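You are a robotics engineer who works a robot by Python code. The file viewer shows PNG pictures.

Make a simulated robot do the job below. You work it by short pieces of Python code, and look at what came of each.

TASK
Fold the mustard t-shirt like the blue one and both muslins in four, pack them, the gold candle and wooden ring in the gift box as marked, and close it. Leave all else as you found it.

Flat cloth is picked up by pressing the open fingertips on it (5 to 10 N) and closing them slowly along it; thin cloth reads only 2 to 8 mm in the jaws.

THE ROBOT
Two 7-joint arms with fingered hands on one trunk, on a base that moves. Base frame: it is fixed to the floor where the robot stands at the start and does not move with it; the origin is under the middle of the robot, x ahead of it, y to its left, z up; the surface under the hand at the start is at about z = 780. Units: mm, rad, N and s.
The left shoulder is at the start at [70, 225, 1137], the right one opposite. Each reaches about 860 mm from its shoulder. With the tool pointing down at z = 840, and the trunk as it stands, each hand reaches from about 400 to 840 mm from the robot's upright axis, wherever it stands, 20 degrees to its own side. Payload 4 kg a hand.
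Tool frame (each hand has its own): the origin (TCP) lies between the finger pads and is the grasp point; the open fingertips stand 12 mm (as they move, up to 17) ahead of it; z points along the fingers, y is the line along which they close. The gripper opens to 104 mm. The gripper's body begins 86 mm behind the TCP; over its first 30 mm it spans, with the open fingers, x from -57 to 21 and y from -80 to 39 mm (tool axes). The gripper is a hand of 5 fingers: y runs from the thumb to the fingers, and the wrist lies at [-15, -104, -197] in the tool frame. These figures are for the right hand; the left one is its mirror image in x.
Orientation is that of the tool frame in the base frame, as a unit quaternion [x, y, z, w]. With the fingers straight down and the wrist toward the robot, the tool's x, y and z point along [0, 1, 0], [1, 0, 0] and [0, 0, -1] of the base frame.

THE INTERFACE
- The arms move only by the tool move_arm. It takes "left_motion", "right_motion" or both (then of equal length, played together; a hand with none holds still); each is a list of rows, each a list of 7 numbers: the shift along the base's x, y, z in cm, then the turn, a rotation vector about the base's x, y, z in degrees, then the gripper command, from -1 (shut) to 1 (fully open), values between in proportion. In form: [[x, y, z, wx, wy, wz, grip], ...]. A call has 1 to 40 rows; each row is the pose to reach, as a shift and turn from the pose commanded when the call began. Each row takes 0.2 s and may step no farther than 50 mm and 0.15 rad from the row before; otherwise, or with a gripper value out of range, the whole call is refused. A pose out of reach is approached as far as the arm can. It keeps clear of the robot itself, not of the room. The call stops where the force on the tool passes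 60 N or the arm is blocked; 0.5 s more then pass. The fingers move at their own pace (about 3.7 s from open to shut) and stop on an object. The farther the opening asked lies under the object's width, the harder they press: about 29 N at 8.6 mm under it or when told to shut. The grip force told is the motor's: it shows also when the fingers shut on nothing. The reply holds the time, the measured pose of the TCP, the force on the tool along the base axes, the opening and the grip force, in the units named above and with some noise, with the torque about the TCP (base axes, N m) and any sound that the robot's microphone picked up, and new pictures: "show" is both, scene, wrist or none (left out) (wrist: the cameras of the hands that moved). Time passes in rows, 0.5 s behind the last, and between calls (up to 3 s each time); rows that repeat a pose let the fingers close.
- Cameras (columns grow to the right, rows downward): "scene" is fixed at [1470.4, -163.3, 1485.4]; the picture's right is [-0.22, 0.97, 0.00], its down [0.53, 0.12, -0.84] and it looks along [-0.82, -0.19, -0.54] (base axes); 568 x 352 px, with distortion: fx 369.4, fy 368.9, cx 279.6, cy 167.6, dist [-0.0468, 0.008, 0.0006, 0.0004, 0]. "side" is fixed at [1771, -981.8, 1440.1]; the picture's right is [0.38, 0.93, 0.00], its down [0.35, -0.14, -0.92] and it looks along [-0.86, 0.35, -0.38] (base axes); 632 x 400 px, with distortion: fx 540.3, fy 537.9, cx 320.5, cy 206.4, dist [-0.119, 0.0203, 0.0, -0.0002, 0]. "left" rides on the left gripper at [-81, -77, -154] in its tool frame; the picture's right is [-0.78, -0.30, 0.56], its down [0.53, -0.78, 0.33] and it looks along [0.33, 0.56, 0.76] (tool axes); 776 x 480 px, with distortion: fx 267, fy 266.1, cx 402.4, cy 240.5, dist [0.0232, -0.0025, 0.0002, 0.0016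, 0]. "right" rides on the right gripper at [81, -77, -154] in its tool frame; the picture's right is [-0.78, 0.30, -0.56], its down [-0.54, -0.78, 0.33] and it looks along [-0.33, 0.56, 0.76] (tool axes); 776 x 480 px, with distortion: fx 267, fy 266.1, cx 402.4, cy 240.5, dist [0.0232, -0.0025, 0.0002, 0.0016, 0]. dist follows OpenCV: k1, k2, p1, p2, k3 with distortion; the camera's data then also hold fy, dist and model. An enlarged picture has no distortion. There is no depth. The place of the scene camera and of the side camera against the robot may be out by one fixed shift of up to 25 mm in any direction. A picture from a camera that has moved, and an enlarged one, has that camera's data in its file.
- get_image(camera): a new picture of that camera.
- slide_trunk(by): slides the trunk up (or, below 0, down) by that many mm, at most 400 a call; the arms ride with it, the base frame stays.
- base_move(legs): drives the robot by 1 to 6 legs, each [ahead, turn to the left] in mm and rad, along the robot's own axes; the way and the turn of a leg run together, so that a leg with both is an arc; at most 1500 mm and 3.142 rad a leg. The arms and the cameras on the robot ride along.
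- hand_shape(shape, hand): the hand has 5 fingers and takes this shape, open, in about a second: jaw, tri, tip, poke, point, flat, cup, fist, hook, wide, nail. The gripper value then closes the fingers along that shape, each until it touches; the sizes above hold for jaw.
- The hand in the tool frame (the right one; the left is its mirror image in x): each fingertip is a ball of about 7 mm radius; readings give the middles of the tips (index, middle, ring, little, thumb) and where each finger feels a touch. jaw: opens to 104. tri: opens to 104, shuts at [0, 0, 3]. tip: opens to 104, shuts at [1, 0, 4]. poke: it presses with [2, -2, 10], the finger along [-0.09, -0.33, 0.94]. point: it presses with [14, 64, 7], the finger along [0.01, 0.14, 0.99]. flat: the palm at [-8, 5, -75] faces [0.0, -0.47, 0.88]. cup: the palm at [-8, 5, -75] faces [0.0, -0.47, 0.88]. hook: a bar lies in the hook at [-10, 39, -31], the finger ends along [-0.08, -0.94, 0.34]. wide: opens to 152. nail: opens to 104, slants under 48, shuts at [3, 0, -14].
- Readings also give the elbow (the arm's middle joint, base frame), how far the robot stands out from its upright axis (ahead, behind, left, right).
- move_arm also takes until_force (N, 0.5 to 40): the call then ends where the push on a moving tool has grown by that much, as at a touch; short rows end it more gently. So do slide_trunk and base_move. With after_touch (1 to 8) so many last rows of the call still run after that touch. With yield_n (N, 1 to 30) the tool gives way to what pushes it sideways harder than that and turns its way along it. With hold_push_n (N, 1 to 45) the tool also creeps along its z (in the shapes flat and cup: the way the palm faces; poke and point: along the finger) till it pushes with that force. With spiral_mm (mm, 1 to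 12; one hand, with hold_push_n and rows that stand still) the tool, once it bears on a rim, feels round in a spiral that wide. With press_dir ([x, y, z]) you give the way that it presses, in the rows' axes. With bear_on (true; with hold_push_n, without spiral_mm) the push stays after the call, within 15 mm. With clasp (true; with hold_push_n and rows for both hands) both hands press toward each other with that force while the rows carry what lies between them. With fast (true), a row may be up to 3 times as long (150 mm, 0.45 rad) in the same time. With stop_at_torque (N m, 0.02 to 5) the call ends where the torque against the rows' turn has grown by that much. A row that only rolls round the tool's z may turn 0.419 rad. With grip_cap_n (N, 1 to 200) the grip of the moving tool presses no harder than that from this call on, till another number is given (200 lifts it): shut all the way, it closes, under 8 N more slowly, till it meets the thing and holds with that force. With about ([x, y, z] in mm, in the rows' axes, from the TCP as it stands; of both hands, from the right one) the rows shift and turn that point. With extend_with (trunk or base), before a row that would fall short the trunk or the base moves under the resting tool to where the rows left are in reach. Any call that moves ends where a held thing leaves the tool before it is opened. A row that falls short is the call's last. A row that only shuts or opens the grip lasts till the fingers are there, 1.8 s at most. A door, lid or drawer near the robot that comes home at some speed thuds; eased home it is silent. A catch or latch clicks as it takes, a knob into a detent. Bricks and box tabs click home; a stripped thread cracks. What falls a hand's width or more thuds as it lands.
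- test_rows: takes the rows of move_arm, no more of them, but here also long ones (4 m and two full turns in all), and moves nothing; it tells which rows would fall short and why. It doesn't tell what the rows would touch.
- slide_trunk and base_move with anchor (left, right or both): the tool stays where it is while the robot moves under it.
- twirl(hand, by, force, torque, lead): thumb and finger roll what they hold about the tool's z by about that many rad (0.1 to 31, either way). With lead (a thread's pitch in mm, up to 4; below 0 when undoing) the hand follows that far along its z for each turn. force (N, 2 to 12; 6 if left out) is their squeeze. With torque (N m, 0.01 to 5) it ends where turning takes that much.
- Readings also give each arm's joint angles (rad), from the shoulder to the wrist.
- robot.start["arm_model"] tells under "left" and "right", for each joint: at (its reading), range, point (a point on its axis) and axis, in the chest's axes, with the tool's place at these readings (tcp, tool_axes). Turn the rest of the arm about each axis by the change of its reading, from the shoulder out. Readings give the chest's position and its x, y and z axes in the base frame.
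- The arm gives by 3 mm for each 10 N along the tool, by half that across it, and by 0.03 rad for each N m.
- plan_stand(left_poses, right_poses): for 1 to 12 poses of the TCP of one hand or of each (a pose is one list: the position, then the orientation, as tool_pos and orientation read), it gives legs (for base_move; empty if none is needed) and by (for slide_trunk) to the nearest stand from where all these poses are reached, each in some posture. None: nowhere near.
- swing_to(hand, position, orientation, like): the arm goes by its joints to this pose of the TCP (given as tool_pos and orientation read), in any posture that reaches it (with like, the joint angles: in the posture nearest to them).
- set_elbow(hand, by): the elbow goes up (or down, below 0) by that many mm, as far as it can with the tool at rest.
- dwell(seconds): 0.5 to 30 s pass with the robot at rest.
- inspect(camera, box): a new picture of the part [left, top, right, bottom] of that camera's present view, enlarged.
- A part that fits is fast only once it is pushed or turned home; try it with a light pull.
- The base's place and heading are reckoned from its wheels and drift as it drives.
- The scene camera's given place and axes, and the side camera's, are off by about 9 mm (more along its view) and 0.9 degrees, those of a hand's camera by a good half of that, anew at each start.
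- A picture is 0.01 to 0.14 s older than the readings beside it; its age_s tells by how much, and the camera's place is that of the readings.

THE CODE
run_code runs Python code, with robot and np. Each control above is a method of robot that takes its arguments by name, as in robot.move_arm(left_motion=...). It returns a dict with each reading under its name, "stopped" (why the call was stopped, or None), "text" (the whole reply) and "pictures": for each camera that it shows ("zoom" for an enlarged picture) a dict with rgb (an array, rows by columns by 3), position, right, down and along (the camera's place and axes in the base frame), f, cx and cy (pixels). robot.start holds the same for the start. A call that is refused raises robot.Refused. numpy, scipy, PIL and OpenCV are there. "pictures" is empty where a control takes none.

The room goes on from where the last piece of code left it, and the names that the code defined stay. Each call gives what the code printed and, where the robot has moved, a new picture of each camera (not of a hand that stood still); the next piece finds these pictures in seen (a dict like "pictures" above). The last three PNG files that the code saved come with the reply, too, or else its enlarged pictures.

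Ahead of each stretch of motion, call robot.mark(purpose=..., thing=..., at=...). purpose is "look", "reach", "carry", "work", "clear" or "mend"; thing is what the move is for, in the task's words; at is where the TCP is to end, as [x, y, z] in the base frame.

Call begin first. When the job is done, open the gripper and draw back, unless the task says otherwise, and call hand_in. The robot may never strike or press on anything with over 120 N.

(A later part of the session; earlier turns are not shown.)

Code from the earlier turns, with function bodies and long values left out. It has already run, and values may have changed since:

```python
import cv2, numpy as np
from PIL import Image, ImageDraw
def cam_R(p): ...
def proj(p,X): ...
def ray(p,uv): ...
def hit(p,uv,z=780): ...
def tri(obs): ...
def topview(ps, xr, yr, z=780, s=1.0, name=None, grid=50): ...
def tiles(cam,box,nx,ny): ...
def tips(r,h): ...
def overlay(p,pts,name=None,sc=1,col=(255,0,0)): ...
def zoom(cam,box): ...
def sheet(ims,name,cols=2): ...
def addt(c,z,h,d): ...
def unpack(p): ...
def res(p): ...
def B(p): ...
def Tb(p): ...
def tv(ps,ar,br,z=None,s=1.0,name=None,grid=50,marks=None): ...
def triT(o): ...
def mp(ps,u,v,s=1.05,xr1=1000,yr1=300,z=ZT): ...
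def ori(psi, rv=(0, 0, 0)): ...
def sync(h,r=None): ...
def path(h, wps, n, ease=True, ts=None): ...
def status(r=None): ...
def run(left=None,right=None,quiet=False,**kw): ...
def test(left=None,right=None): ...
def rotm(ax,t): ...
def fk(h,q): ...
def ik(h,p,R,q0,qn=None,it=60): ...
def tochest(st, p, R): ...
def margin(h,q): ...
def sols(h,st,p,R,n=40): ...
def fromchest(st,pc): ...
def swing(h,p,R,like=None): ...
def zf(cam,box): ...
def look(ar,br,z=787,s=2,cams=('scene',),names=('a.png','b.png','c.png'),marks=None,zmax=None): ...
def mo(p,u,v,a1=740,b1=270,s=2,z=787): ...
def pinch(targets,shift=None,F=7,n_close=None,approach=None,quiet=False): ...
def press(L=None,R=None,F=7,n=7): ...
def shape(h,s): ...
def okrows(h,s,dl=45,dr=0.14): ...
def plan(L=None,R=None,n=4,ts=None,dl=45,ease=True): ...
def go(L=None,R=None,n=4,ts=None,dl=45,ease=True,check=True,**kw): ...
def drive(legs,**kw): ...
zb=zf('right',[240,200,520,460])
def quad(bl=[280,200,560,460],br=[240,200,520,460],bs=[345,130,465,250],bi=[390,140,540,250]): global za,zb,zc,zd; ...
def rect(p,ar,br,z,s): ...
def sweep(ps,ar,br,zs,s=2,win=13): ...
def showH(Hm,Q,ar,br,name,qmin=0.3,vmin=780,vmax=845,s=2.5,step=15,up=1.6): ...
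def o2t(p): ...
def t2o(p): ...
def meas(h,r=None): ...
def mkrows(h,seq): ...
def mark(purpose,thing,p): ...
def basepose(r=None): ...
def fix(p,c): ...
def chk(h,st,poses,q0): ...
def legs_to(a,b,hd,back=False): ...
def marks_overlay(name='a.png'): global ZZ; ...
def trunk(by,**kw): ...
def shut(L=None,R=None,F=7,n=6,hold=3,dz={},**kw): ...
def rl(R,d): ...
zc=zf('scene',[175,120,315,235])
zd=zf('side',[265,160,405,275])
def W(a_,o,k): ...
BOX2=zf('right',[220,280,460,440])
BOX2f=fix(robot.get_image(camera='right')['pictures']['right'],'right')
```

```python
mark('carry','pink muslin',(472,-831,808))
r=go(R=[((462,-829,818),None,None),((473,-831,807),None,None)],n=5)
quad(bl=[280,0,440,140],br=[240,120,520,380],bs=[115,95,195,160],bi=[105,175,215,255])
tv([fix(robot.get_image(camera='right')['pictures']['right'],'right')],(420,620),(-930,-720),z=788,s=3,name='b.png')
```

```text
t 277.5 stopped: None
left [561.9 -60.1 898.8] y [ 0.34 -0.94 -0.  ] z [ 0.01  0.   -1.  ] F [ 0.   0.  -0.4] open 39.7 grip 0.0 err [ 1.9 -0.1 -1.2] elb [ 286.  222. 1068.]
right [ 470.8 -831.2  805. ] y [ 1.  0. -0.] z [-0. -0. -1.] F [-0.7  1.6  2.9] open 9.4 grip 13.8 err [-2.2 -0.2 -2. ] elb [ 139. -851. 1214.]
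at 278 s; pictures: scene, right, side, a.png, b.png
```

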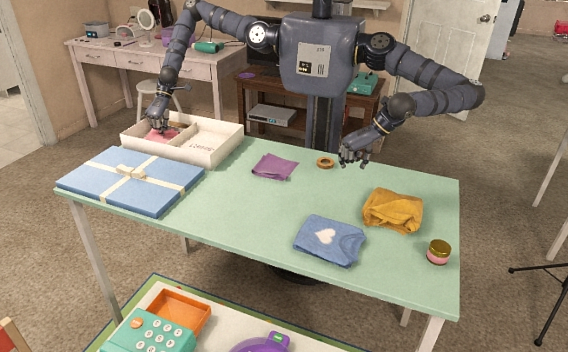

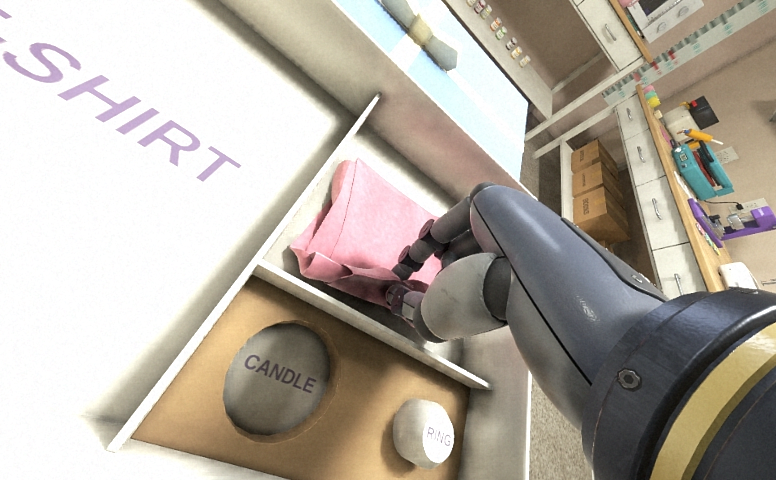

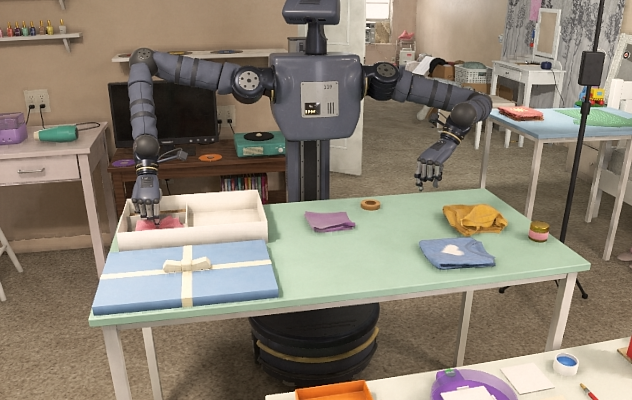

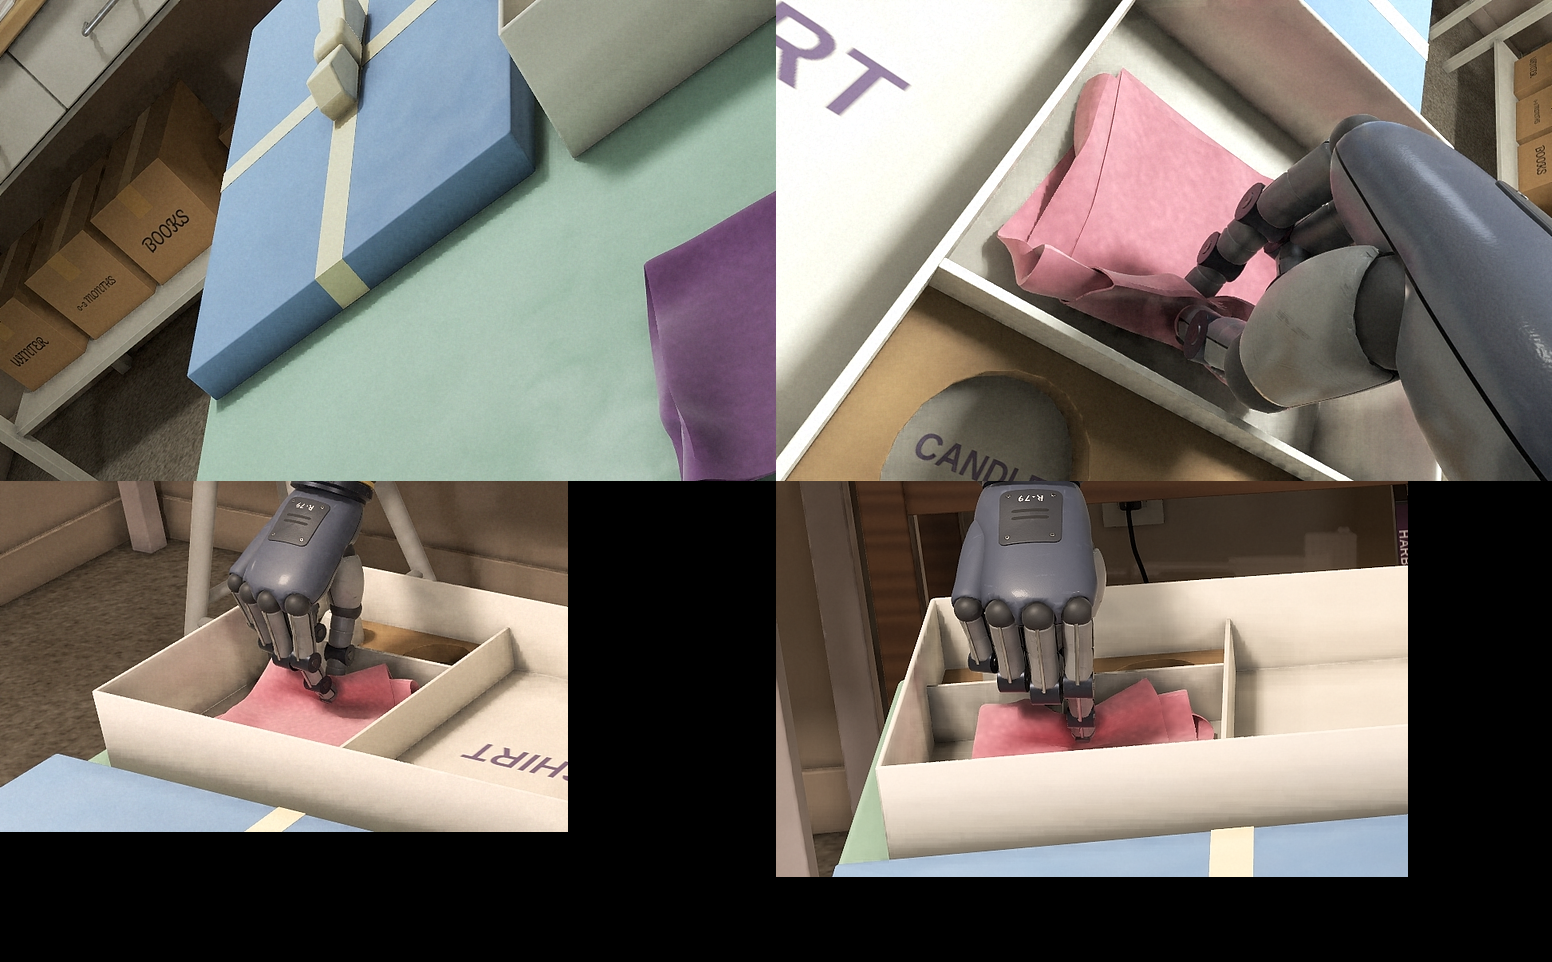

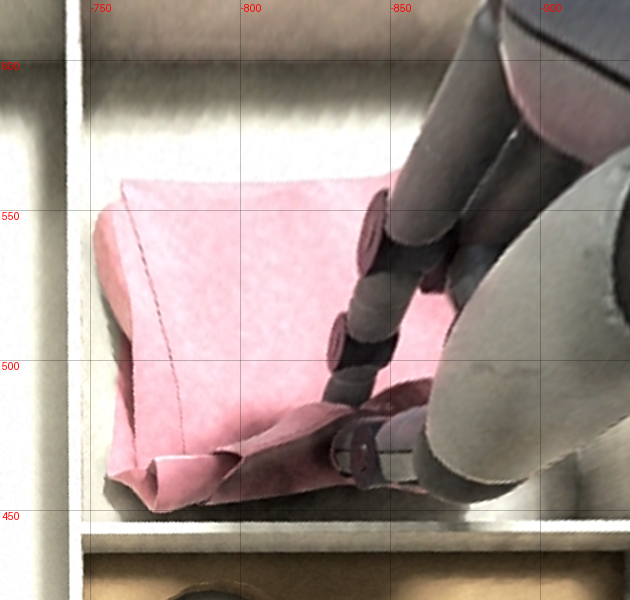

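```python
mark('clear','pink muslin',(478,-810,900))
r=go(R=[((473,-831,808),None,20),((473,-831,810),None,22),((470,-830,845),None,24),((478,-805,900),ori(8),28)],n=10,ts=[2.5,4,7,10],ease=False)
quad(bl=[280,0,440,140],br=[240,160,520,400],bs=[115,95,195,160],bi=[105,175,215,255])
tv([fix(robot.get_image(camera='right')['pictures']['right'],'right')],(420,620),(-930,-720),z=788,s=3,name='b.png')
```

```text
t 280.6 stopped: None
left [561.7 -59.9 898.8] y [ 0.34 -0.94 -0.  ] z [ 0.01  0.   -1.  ] F [-0.2  0.2 -0.4] open 39.7 grip 0.1 err [ 1.7  0.1 -1.2] elb [ 286.  222. 1068.]
right [ 475.5 -804.9  898.9] y [ 0.99  0.14 -0.  ] z [-0. -0. -1.] F [ 1.3  2.7 -0.9] open 25.4 grip 0.1 err [-2.5  0.1 -1.1] elb [ 108. -834. 1254.]
at 281 s; pictures: scene, right, side, a.png, b.png
```

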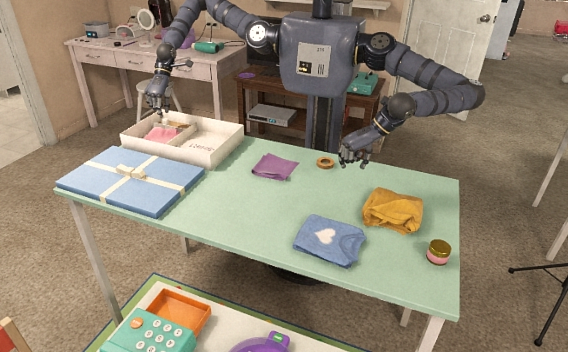

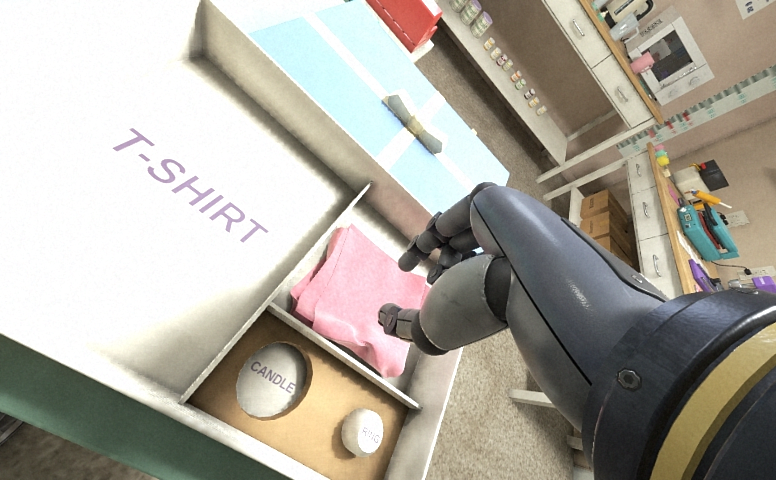

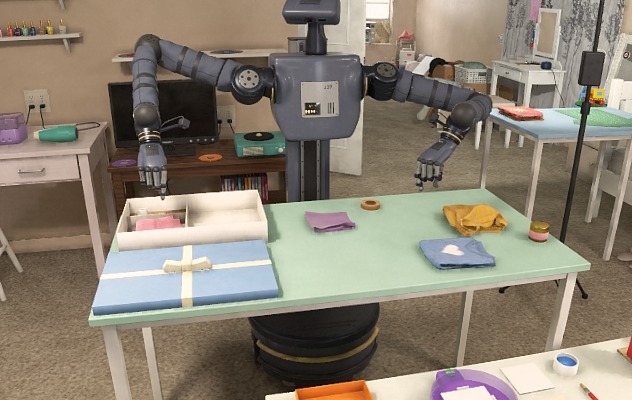

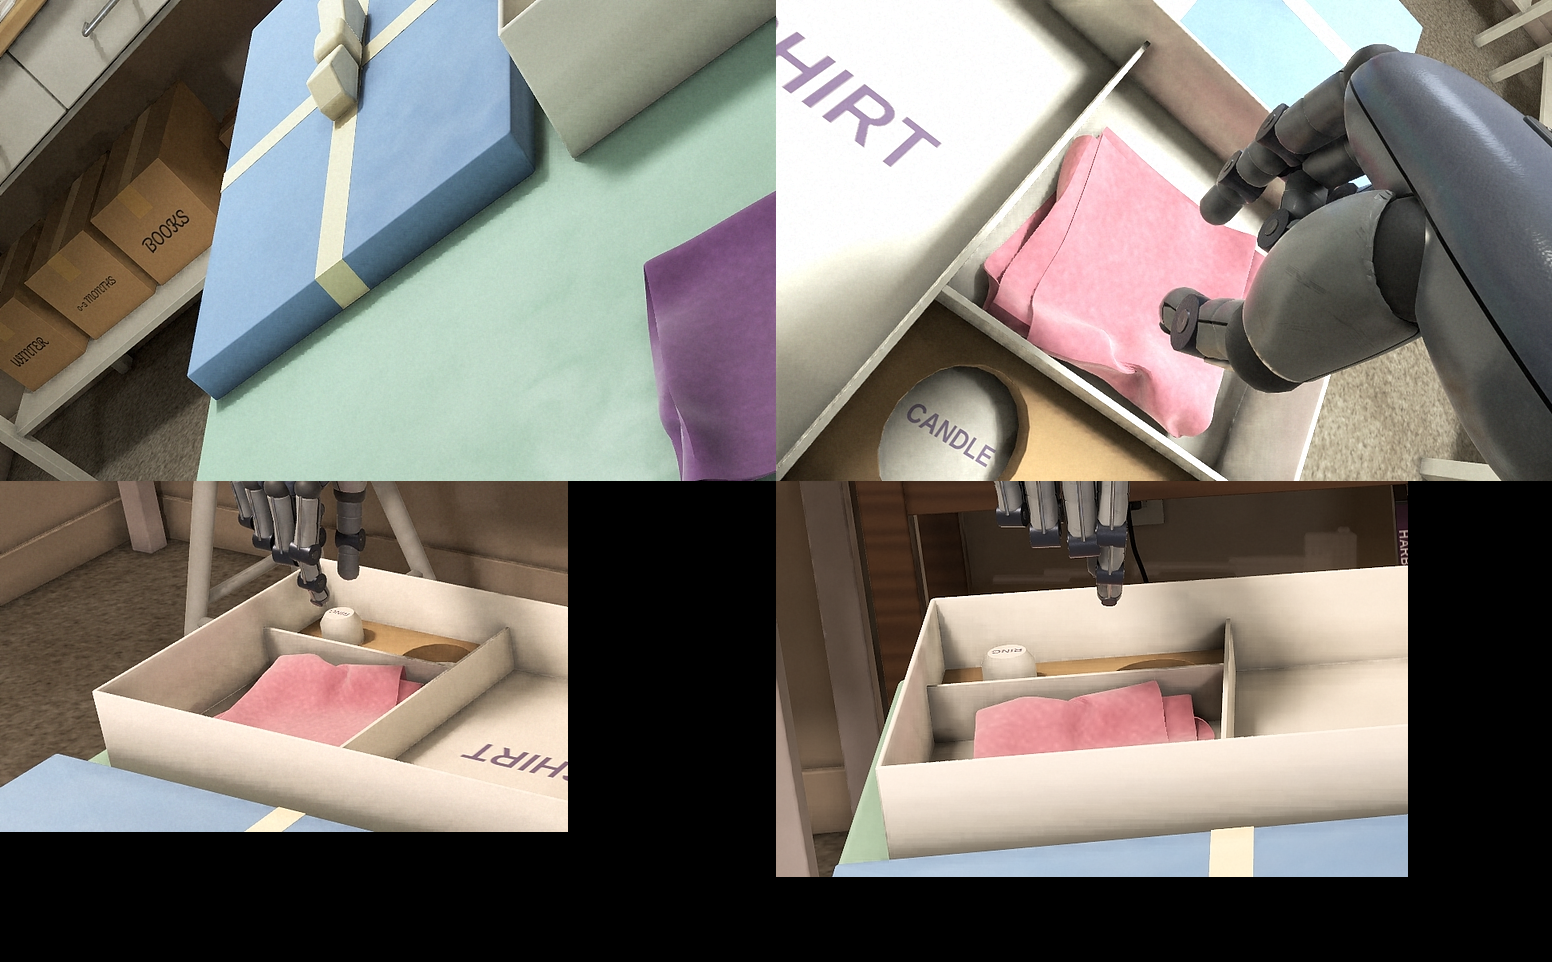

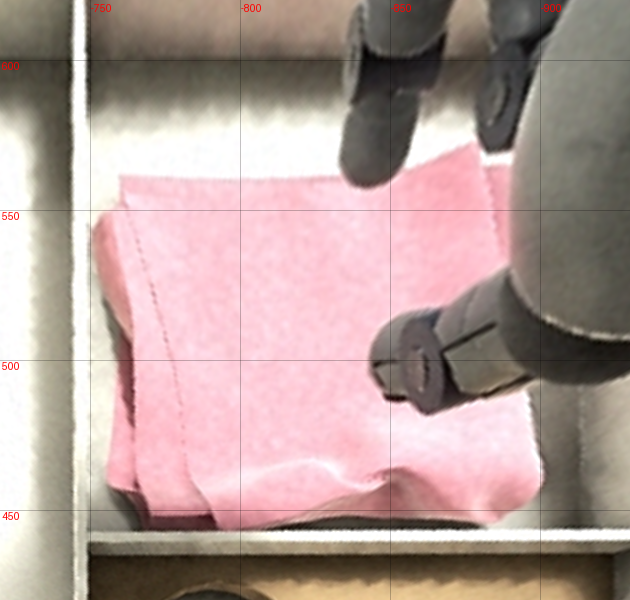

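```python
BOX3f=fix(robot.get_image(camera='right')['pictures']['right'],'right');BOX3=zf('right',[180,300,430,470])
mark('reach','purple muslin',(499,-387,796))
o=ori(92)
r=go(R=[((492,-620,915),ori(48),30),((500,-440,880),ori(86),32),((501,-392,830),o,32),((501,-387,803),o,32)],n=16,ts=[2.5,5,6.4,7.4],quiet=True)
r=press(None,True,F=8,n=6);status()
quad(bl=[410,0,590,160],br=[280,190,480,380],bs=[240,135,310,190],bi=[290,190,370,245])
```

```text
t 286.2 stopped: None
left [561.9 -59.9 898.8] y [ 0.34 -0.94 -0.  ] z [ 0.01  0.   -1.  ] F [ 0.  -0.1 -0.4] open 39.7 grip 0.0 err [ 1.9  0.1 -1.2] elb [ 286.  222. 1068.]
right [ 498.9 -387.2  793.9] y [-0.04  1.   -0.  ] z [ 0. -0. -1.] F [0.6 1.8 4.6] open 30.2 grip 0.1 err [-2.1 -0.2  0. ] elb [ 338. -741.  946.]
at 286 s; pictures: scene, right, side, a.png
```

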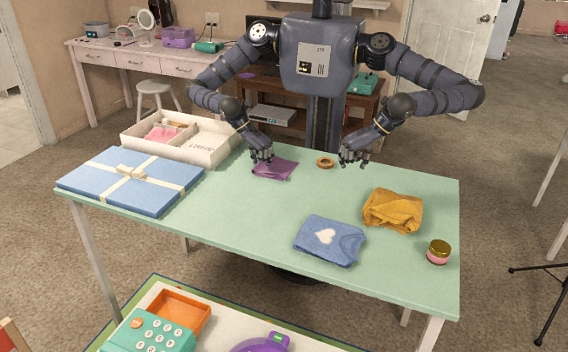

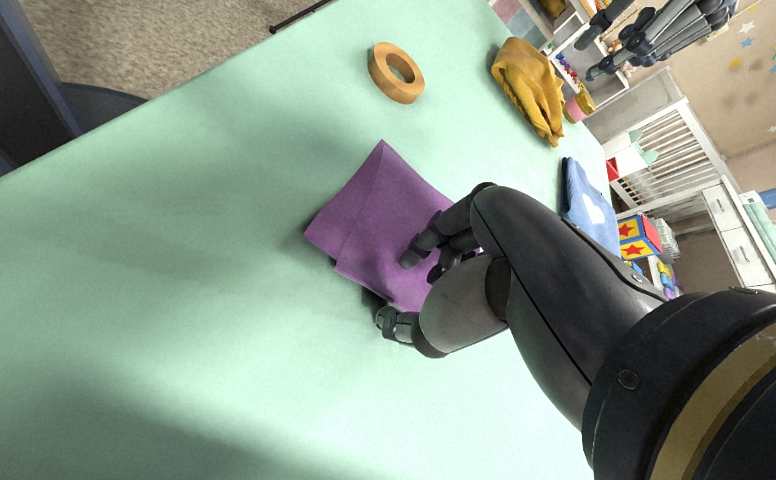

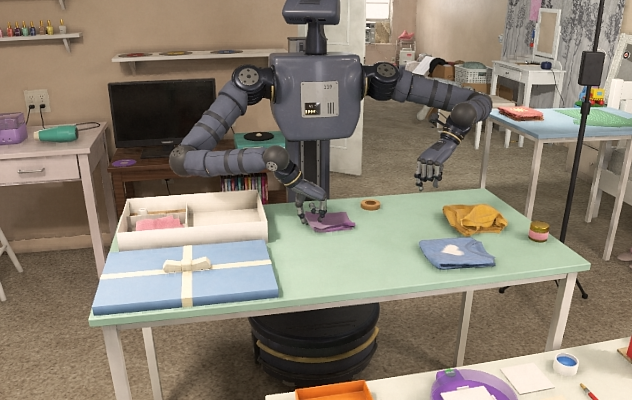

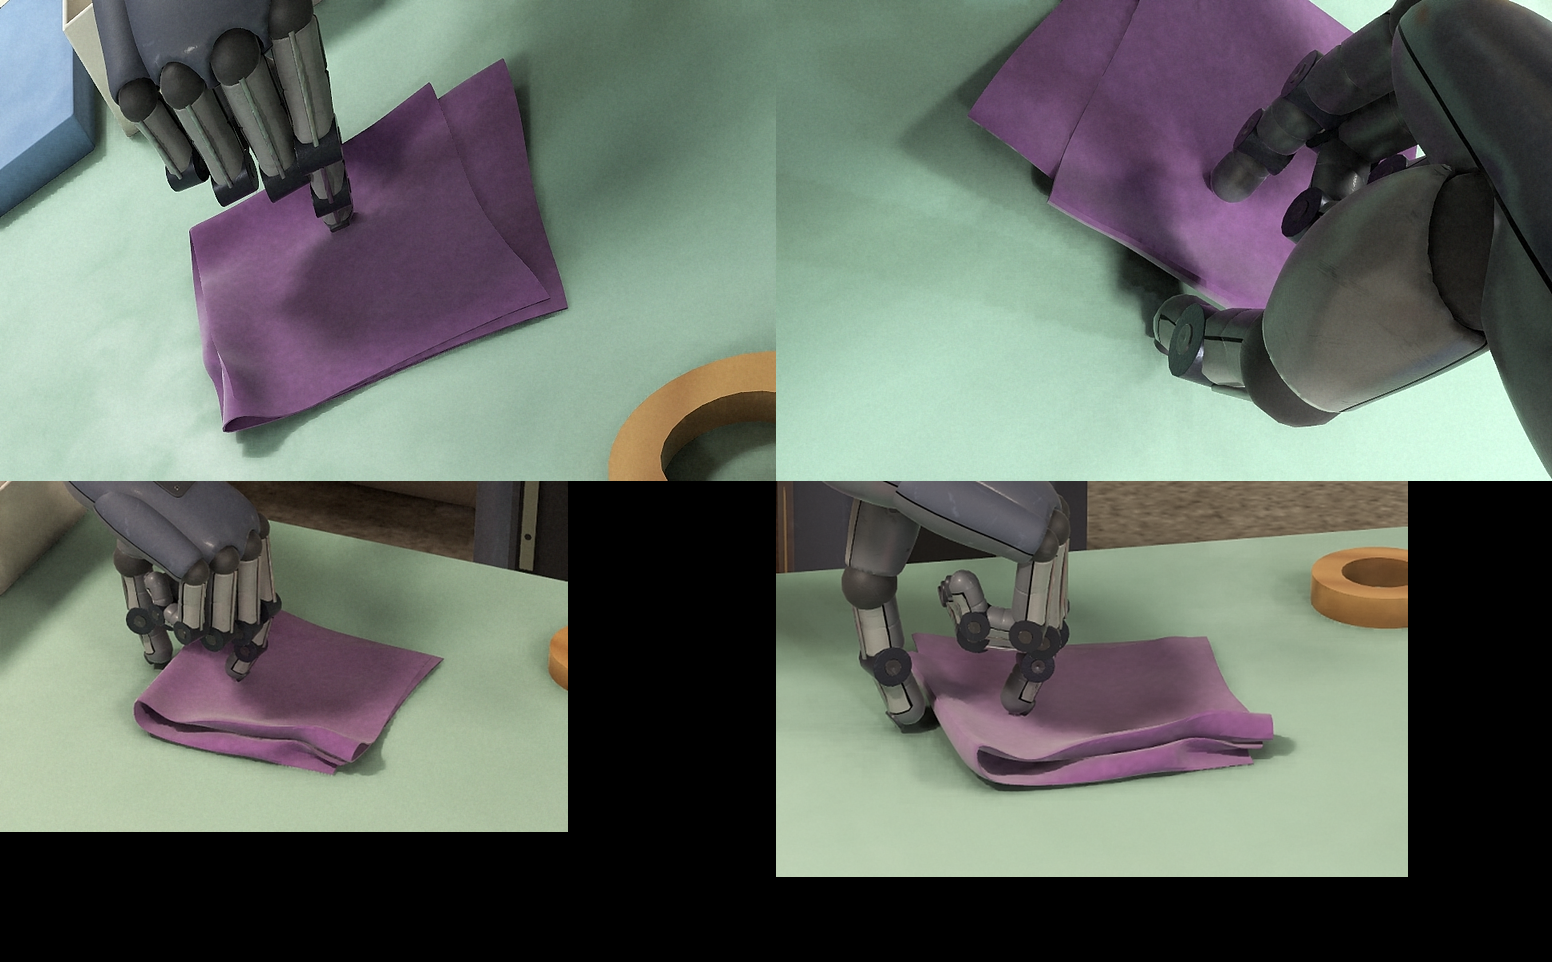

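```python
r=shut(None,(-0.3,7,0),F=8,n=8,grip_cap_n=14)
if r['right_opening']>5:
    mark('carry','purple muslin',(520,-390,955))
    r=go(R=[((501,-378,825),ori(92),None),((503,-372,885),ori(91),None),((520,-390,955),ori(86),None)],n=9,ts=[1.5,3,4.6])
quad(bl=[380,0,560,140],br=[240,170,480,400],bs=[225,100,315,190],bi=[285,150,385,245])
```

```text
t 289.7 stopped: None
left [561.6 -60.1 898.9] y [ 0.34 -0.94 -0.  ] z [ 0.01  0.   -1.  ] F [ 0.1 -0.1 -0.4] open 39.7 grip 0.1 err [ 1.6 -0.1 -1.1] elb [ 286.  222. 1068.]
right [ 498.7 -380.6  791.3] y [-0.04  1.    0.  ] z [ 0.  0. -1.] F [-0.8  0.4  8.1] open 10.4 grip 13.7 err [-2.  -0.6  3.2] elb [ 341. -735.  943.]
t 291.9 stopped: None
left [561.9 -59.9 898.7] y [ 0.34 -0.94 -0.  ] z [ 0.01  0.   -1.  ] F [ 0.1 -0.1 -0.4] open 39.7 grip 0.1 err [ 1.9  0.1 -1.3] elb [ 286.  222. 1068.]
right [ 518.2 -390.1  956.6] y [ 0.06  1.   -0.  ] z [ 0. -0. -1.] F [-1.4  1.8  1.3] open 9.6 grip 14.2 err [-1.8 -0.1  1.6] elb [ 394. -735. 1007.]
at 292 s; pictures: scene, right, side, a.png
```

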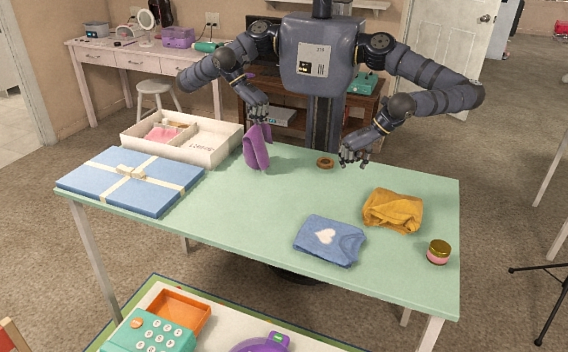

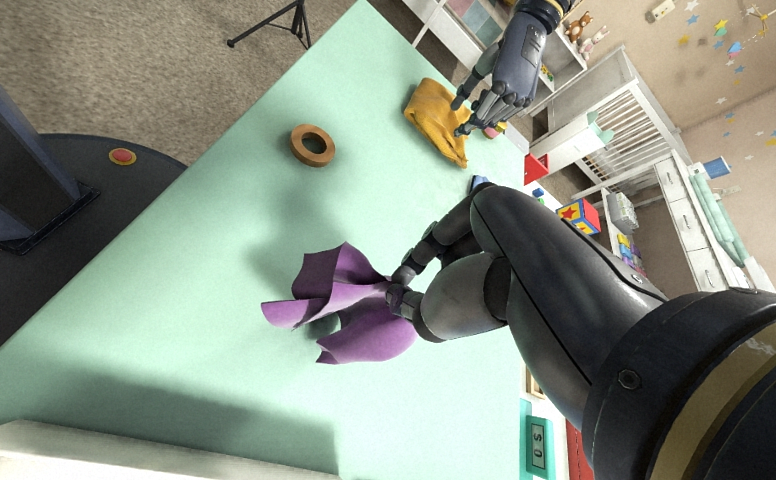

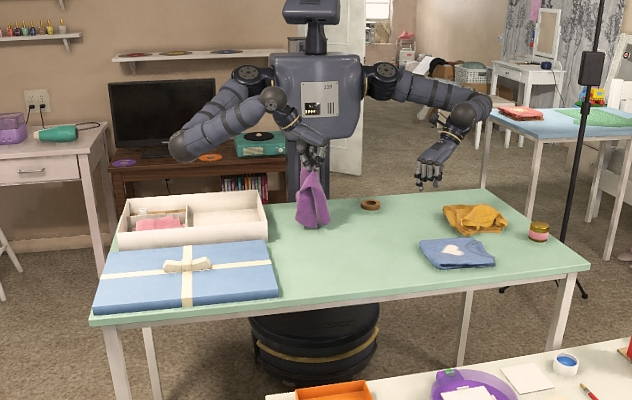

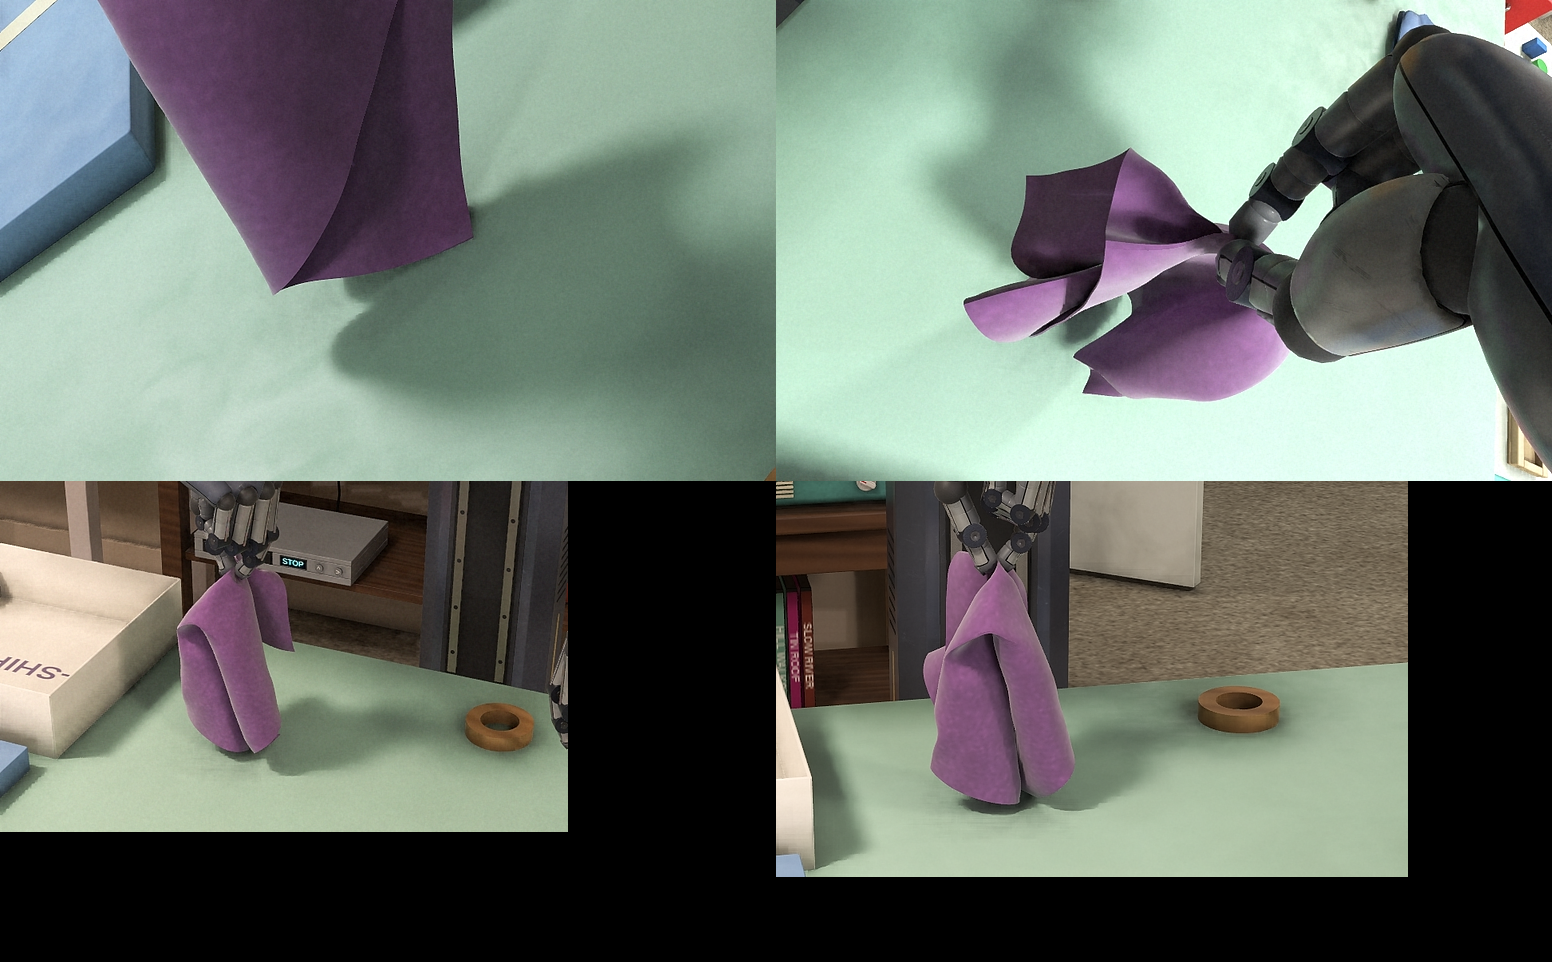

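```python
quad(bl=[340,0,560,130],br=[245,220,425,380],bs=[230,115,290,180],bi=[280,160,345,238])
Image.fromarray(zf('left',[300,0,600,200])['rgb']).save('b.png')
```

```text
at 294 s; pictures: a.png, b.png
```

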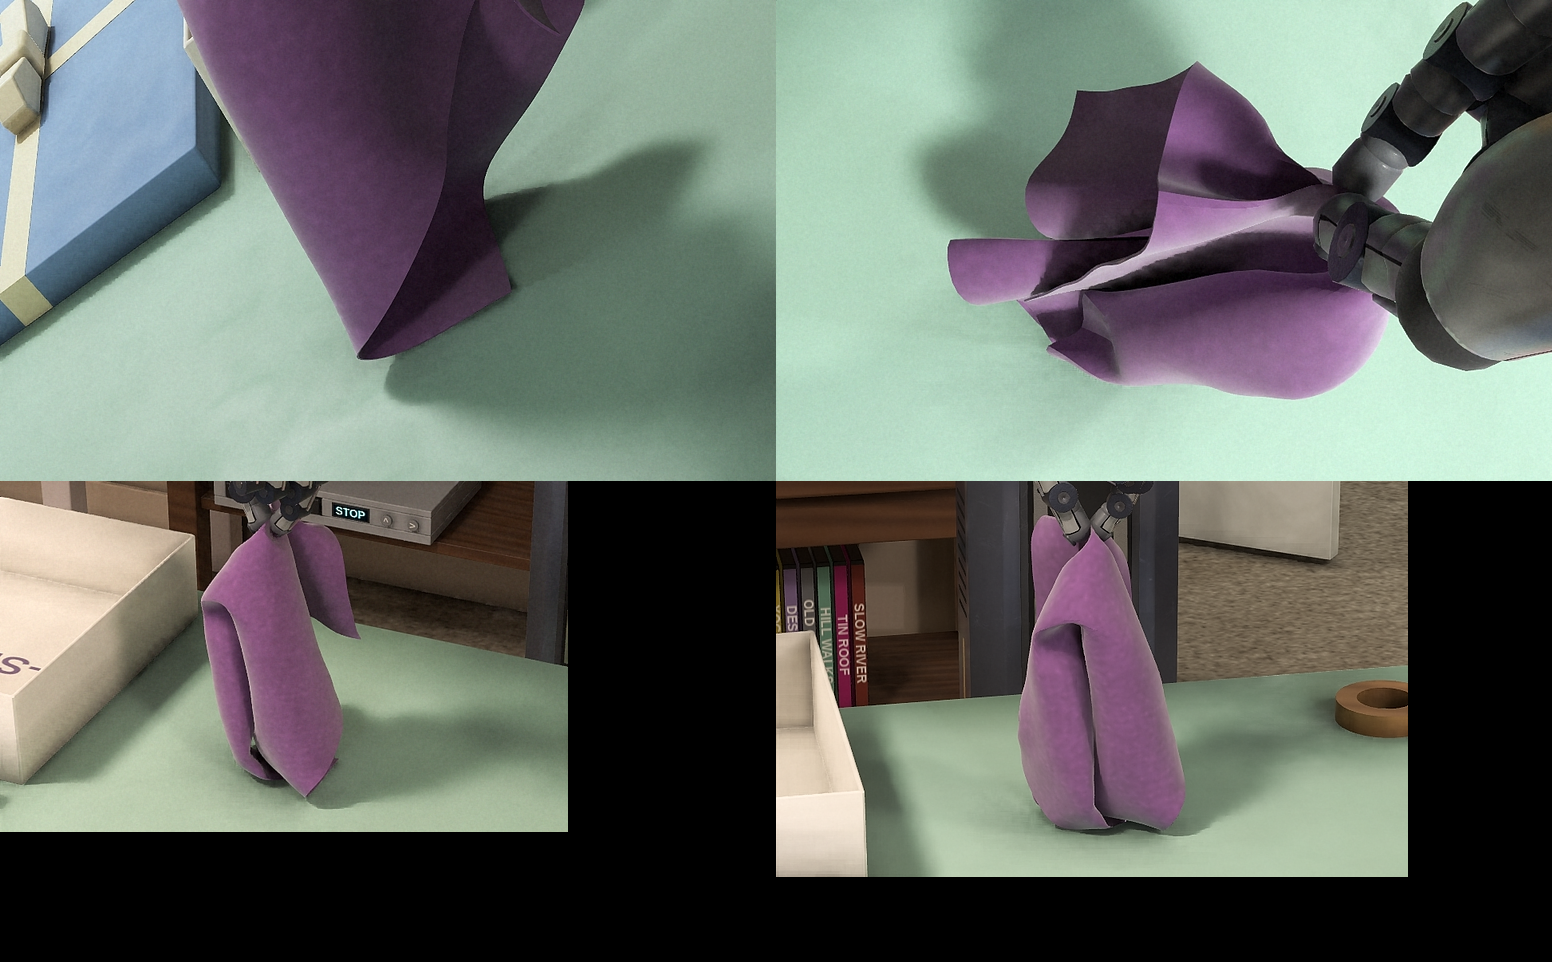

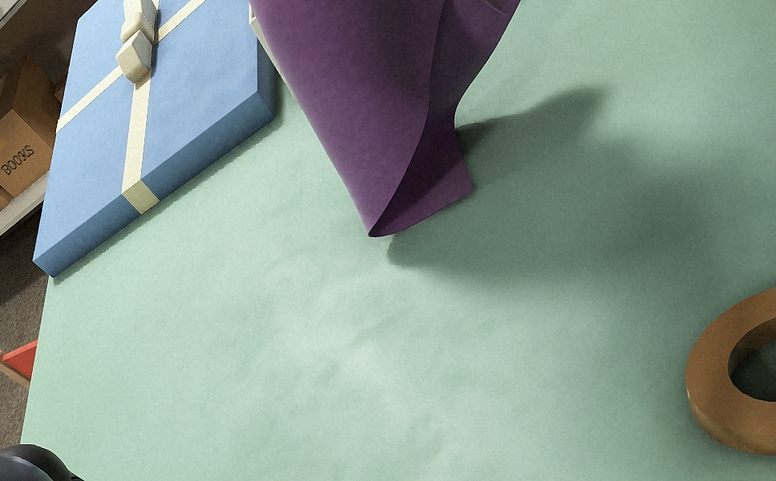

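```python
quad(bl=[340,0,560,130],br=[245,220,425,380],bs=[230,115,290,180],bi=[280,160,345,238])
z1=zf('scene',[235,145,285,178]);z2=zf('side',[288,200,338,235]);z3=zf('left',[400,50,520,125]);z4=zf('right',[250,250,380,370])
sheet([Image.fromarray(z['rgb']) for z in(z3,z4,z1,z2)],'b.png')
```

```text
at 294 s; pictures: a.png, b.png
```

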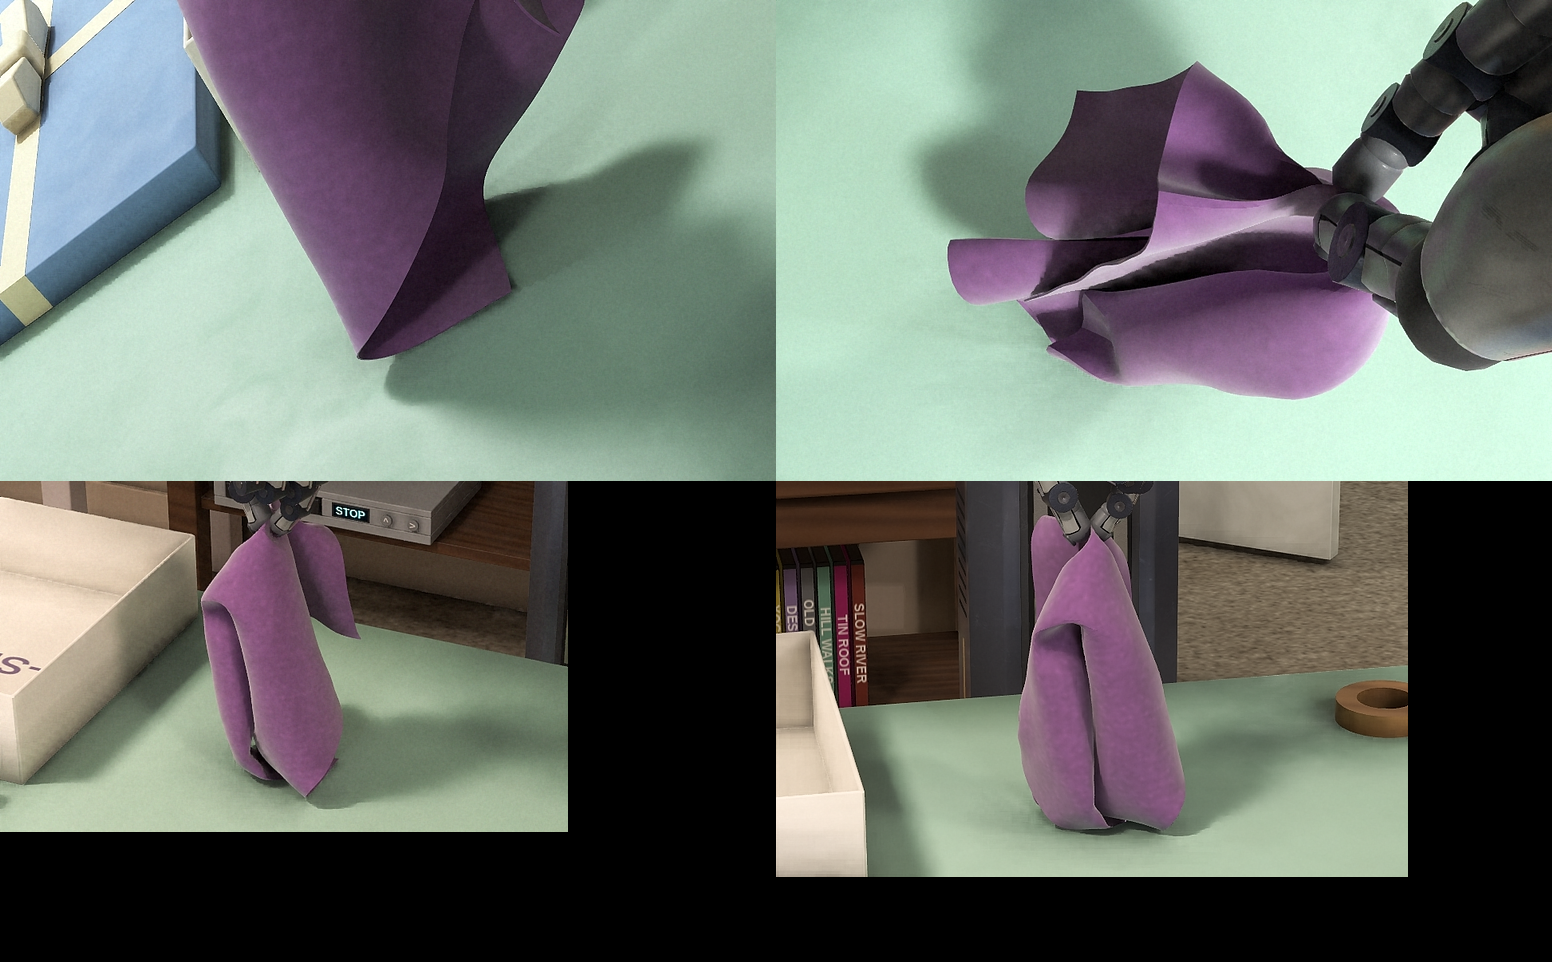

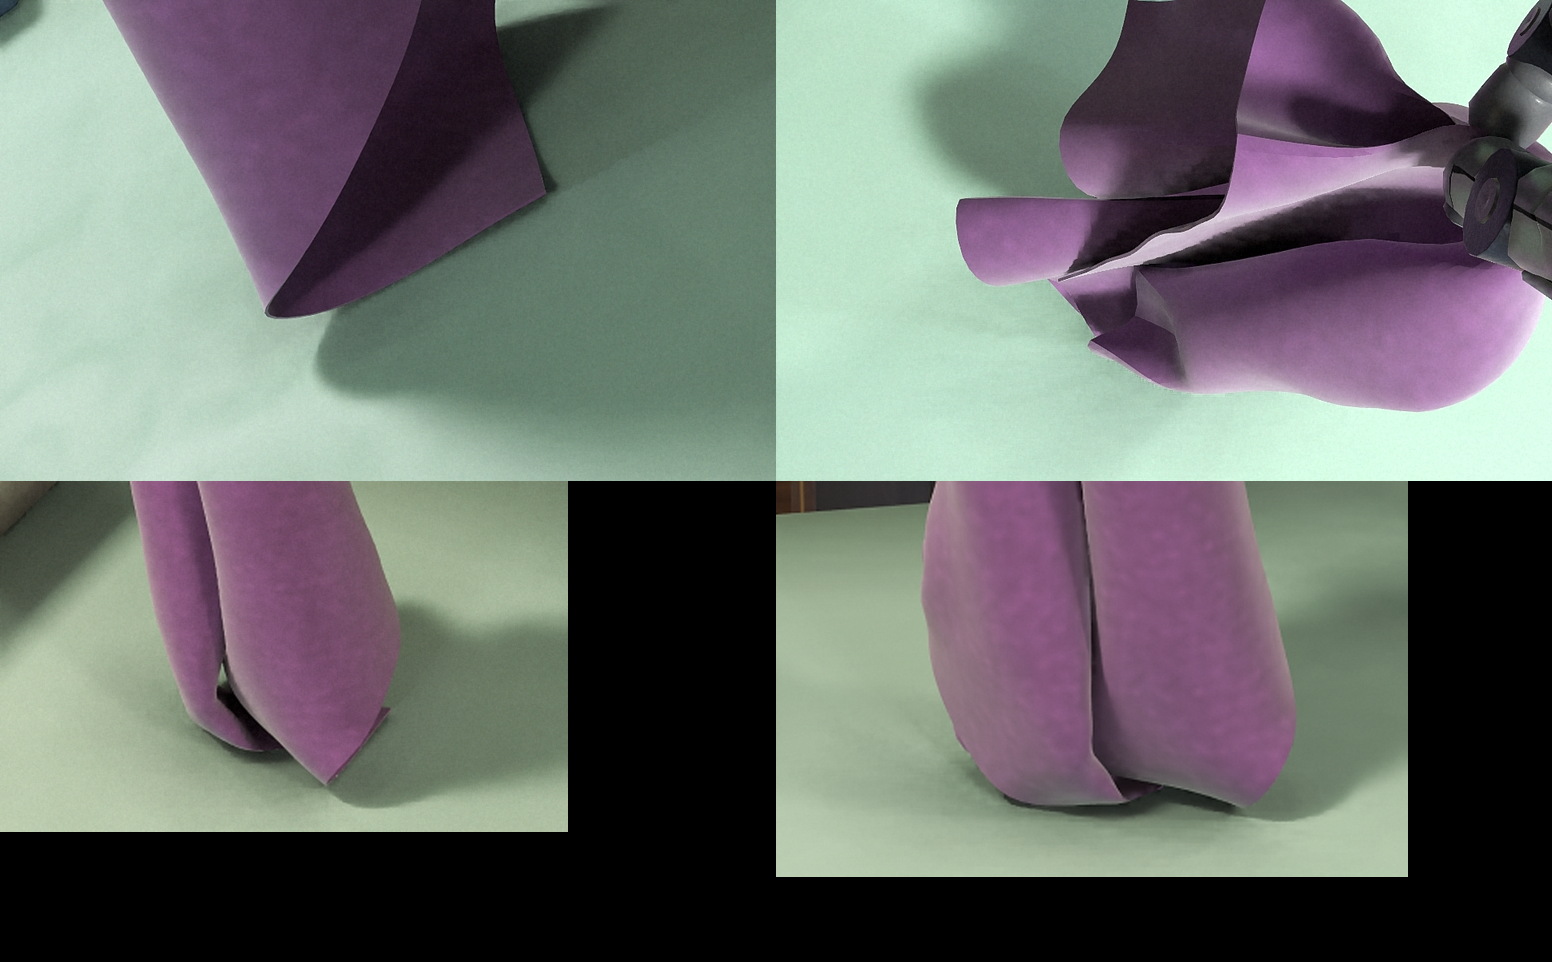

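```python
print('tip+b',triT([(z3,(268,315)),(z1,(328,784-481)),(z2,(1247-776,806-481))]))
print('inner corner',triT([(z3,(547,192)),(z1,(389,709-481))]))
print('outer corner +b',triT([(zb,(1078-776,91)),(zc,(359,638-481))]))
print('apex',triT([(zc,(212,600-481)),(zd,(1062-776,625-481))]))
for nm,uv in [('tube1',(960-776,200)),('tube2',(985-776,283)),('c',(1090-776,344)),('d',(1058-776,278))]:
    print(nm,[np.round(Tb(hit(z4,uv,z))) for z in (783,820,860)])
Image.fromarray(robot.get_image(camera='left')['pictures']['left']['rgb']).resize((1552,960)).save('a.png')
```

```text
tip+b (array([ 556.2, -351.8,  791. ]), [array([7.9, 0.5]), array([-9.5,  1.3]), array([ 9.4, -5.2])])
inner corner (array([ 498.1, -352.5,  785. ]), [array([-0.1, -1.2]), array([0.3, 0.6])])
outer corner +b (array([ 460.7, -355.3,  854.4]), [array([-0.2, -5.6]), array([-2.7,  0.9])])
apex (array([ 551.9, -411. ,  915.2]), [array([0.1, 0.9]), array([-0.3, -0.9])])
tube1 [array([[ 455., -401.,  783.]]), array([[ 453., -408.,  820.]]), array([[ 450., -416.,  860.]])]
tube2 [array([[ 471., -418.,  783.]]), array([[ 467., -423.,  820.]]), array([[ 462., -429.,  860.]])]
c [array([[ 503., -422.,  783.]]), array([[ 496., -427.,  820.]]), array([[ 487., -432.,  860.]])]
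d [array([[ 487., -410.,  783.]]), array([[ 481., -416.,  820.]]), array([[ 475., -422.,  860.]])]
at 294 s; pictures: a.png
```

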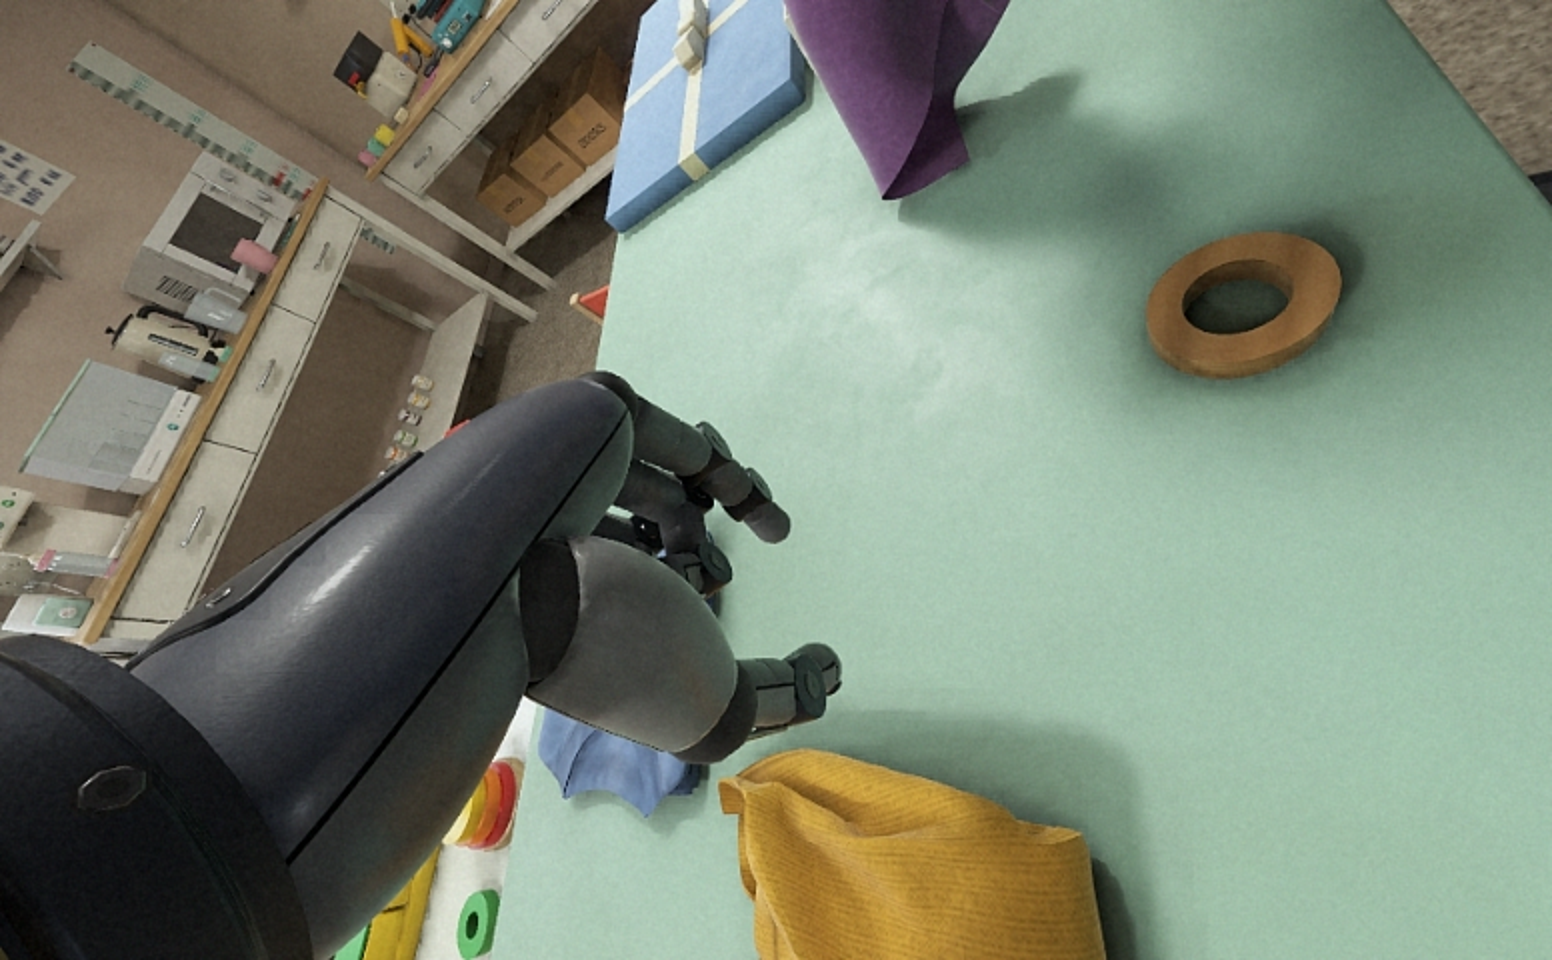

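```python
mark('mend','purple muslin',(712,-390,806))
o=ori(86)
r=go([((545,-120,900),ori(-55),36),((515,-200,890),ori(-35),34),((500,-250,880),ori(-20),32)],
     [((575,-390,935),o,None),((650,-390,875),o,None),((712,-390,808),o,None)],n=14,ts=[1,2.2,3.4])
quad(bl=[300,80,620,340],br=[160,130,480,380],bs=[225,140,315,210],bi=[285,190,385,265])
```

```text
t 297.3 stopped: None
left [ 501.5 -250.5  878.9] y [ 0.94 -0.35  0.  ] z [ 0.  0. -1.] F [0.5 1.4 0.5] open 32.3 grip 0.0 err [ 1.5 -0.5 -1.1] elb [403.  93. 975.]
right [ 710.2 -390.5  809.2] y [ 0.06  1.   -0.  ] z [ 0. -0. -1.] F [0.6 1.1 1.1] open 9.6 grip 13.7 err [-1.8 -0.5  1.2] elb [ 442. -635.  982.]
at 297 s; pictures: scene, right, left, side, a.png
```

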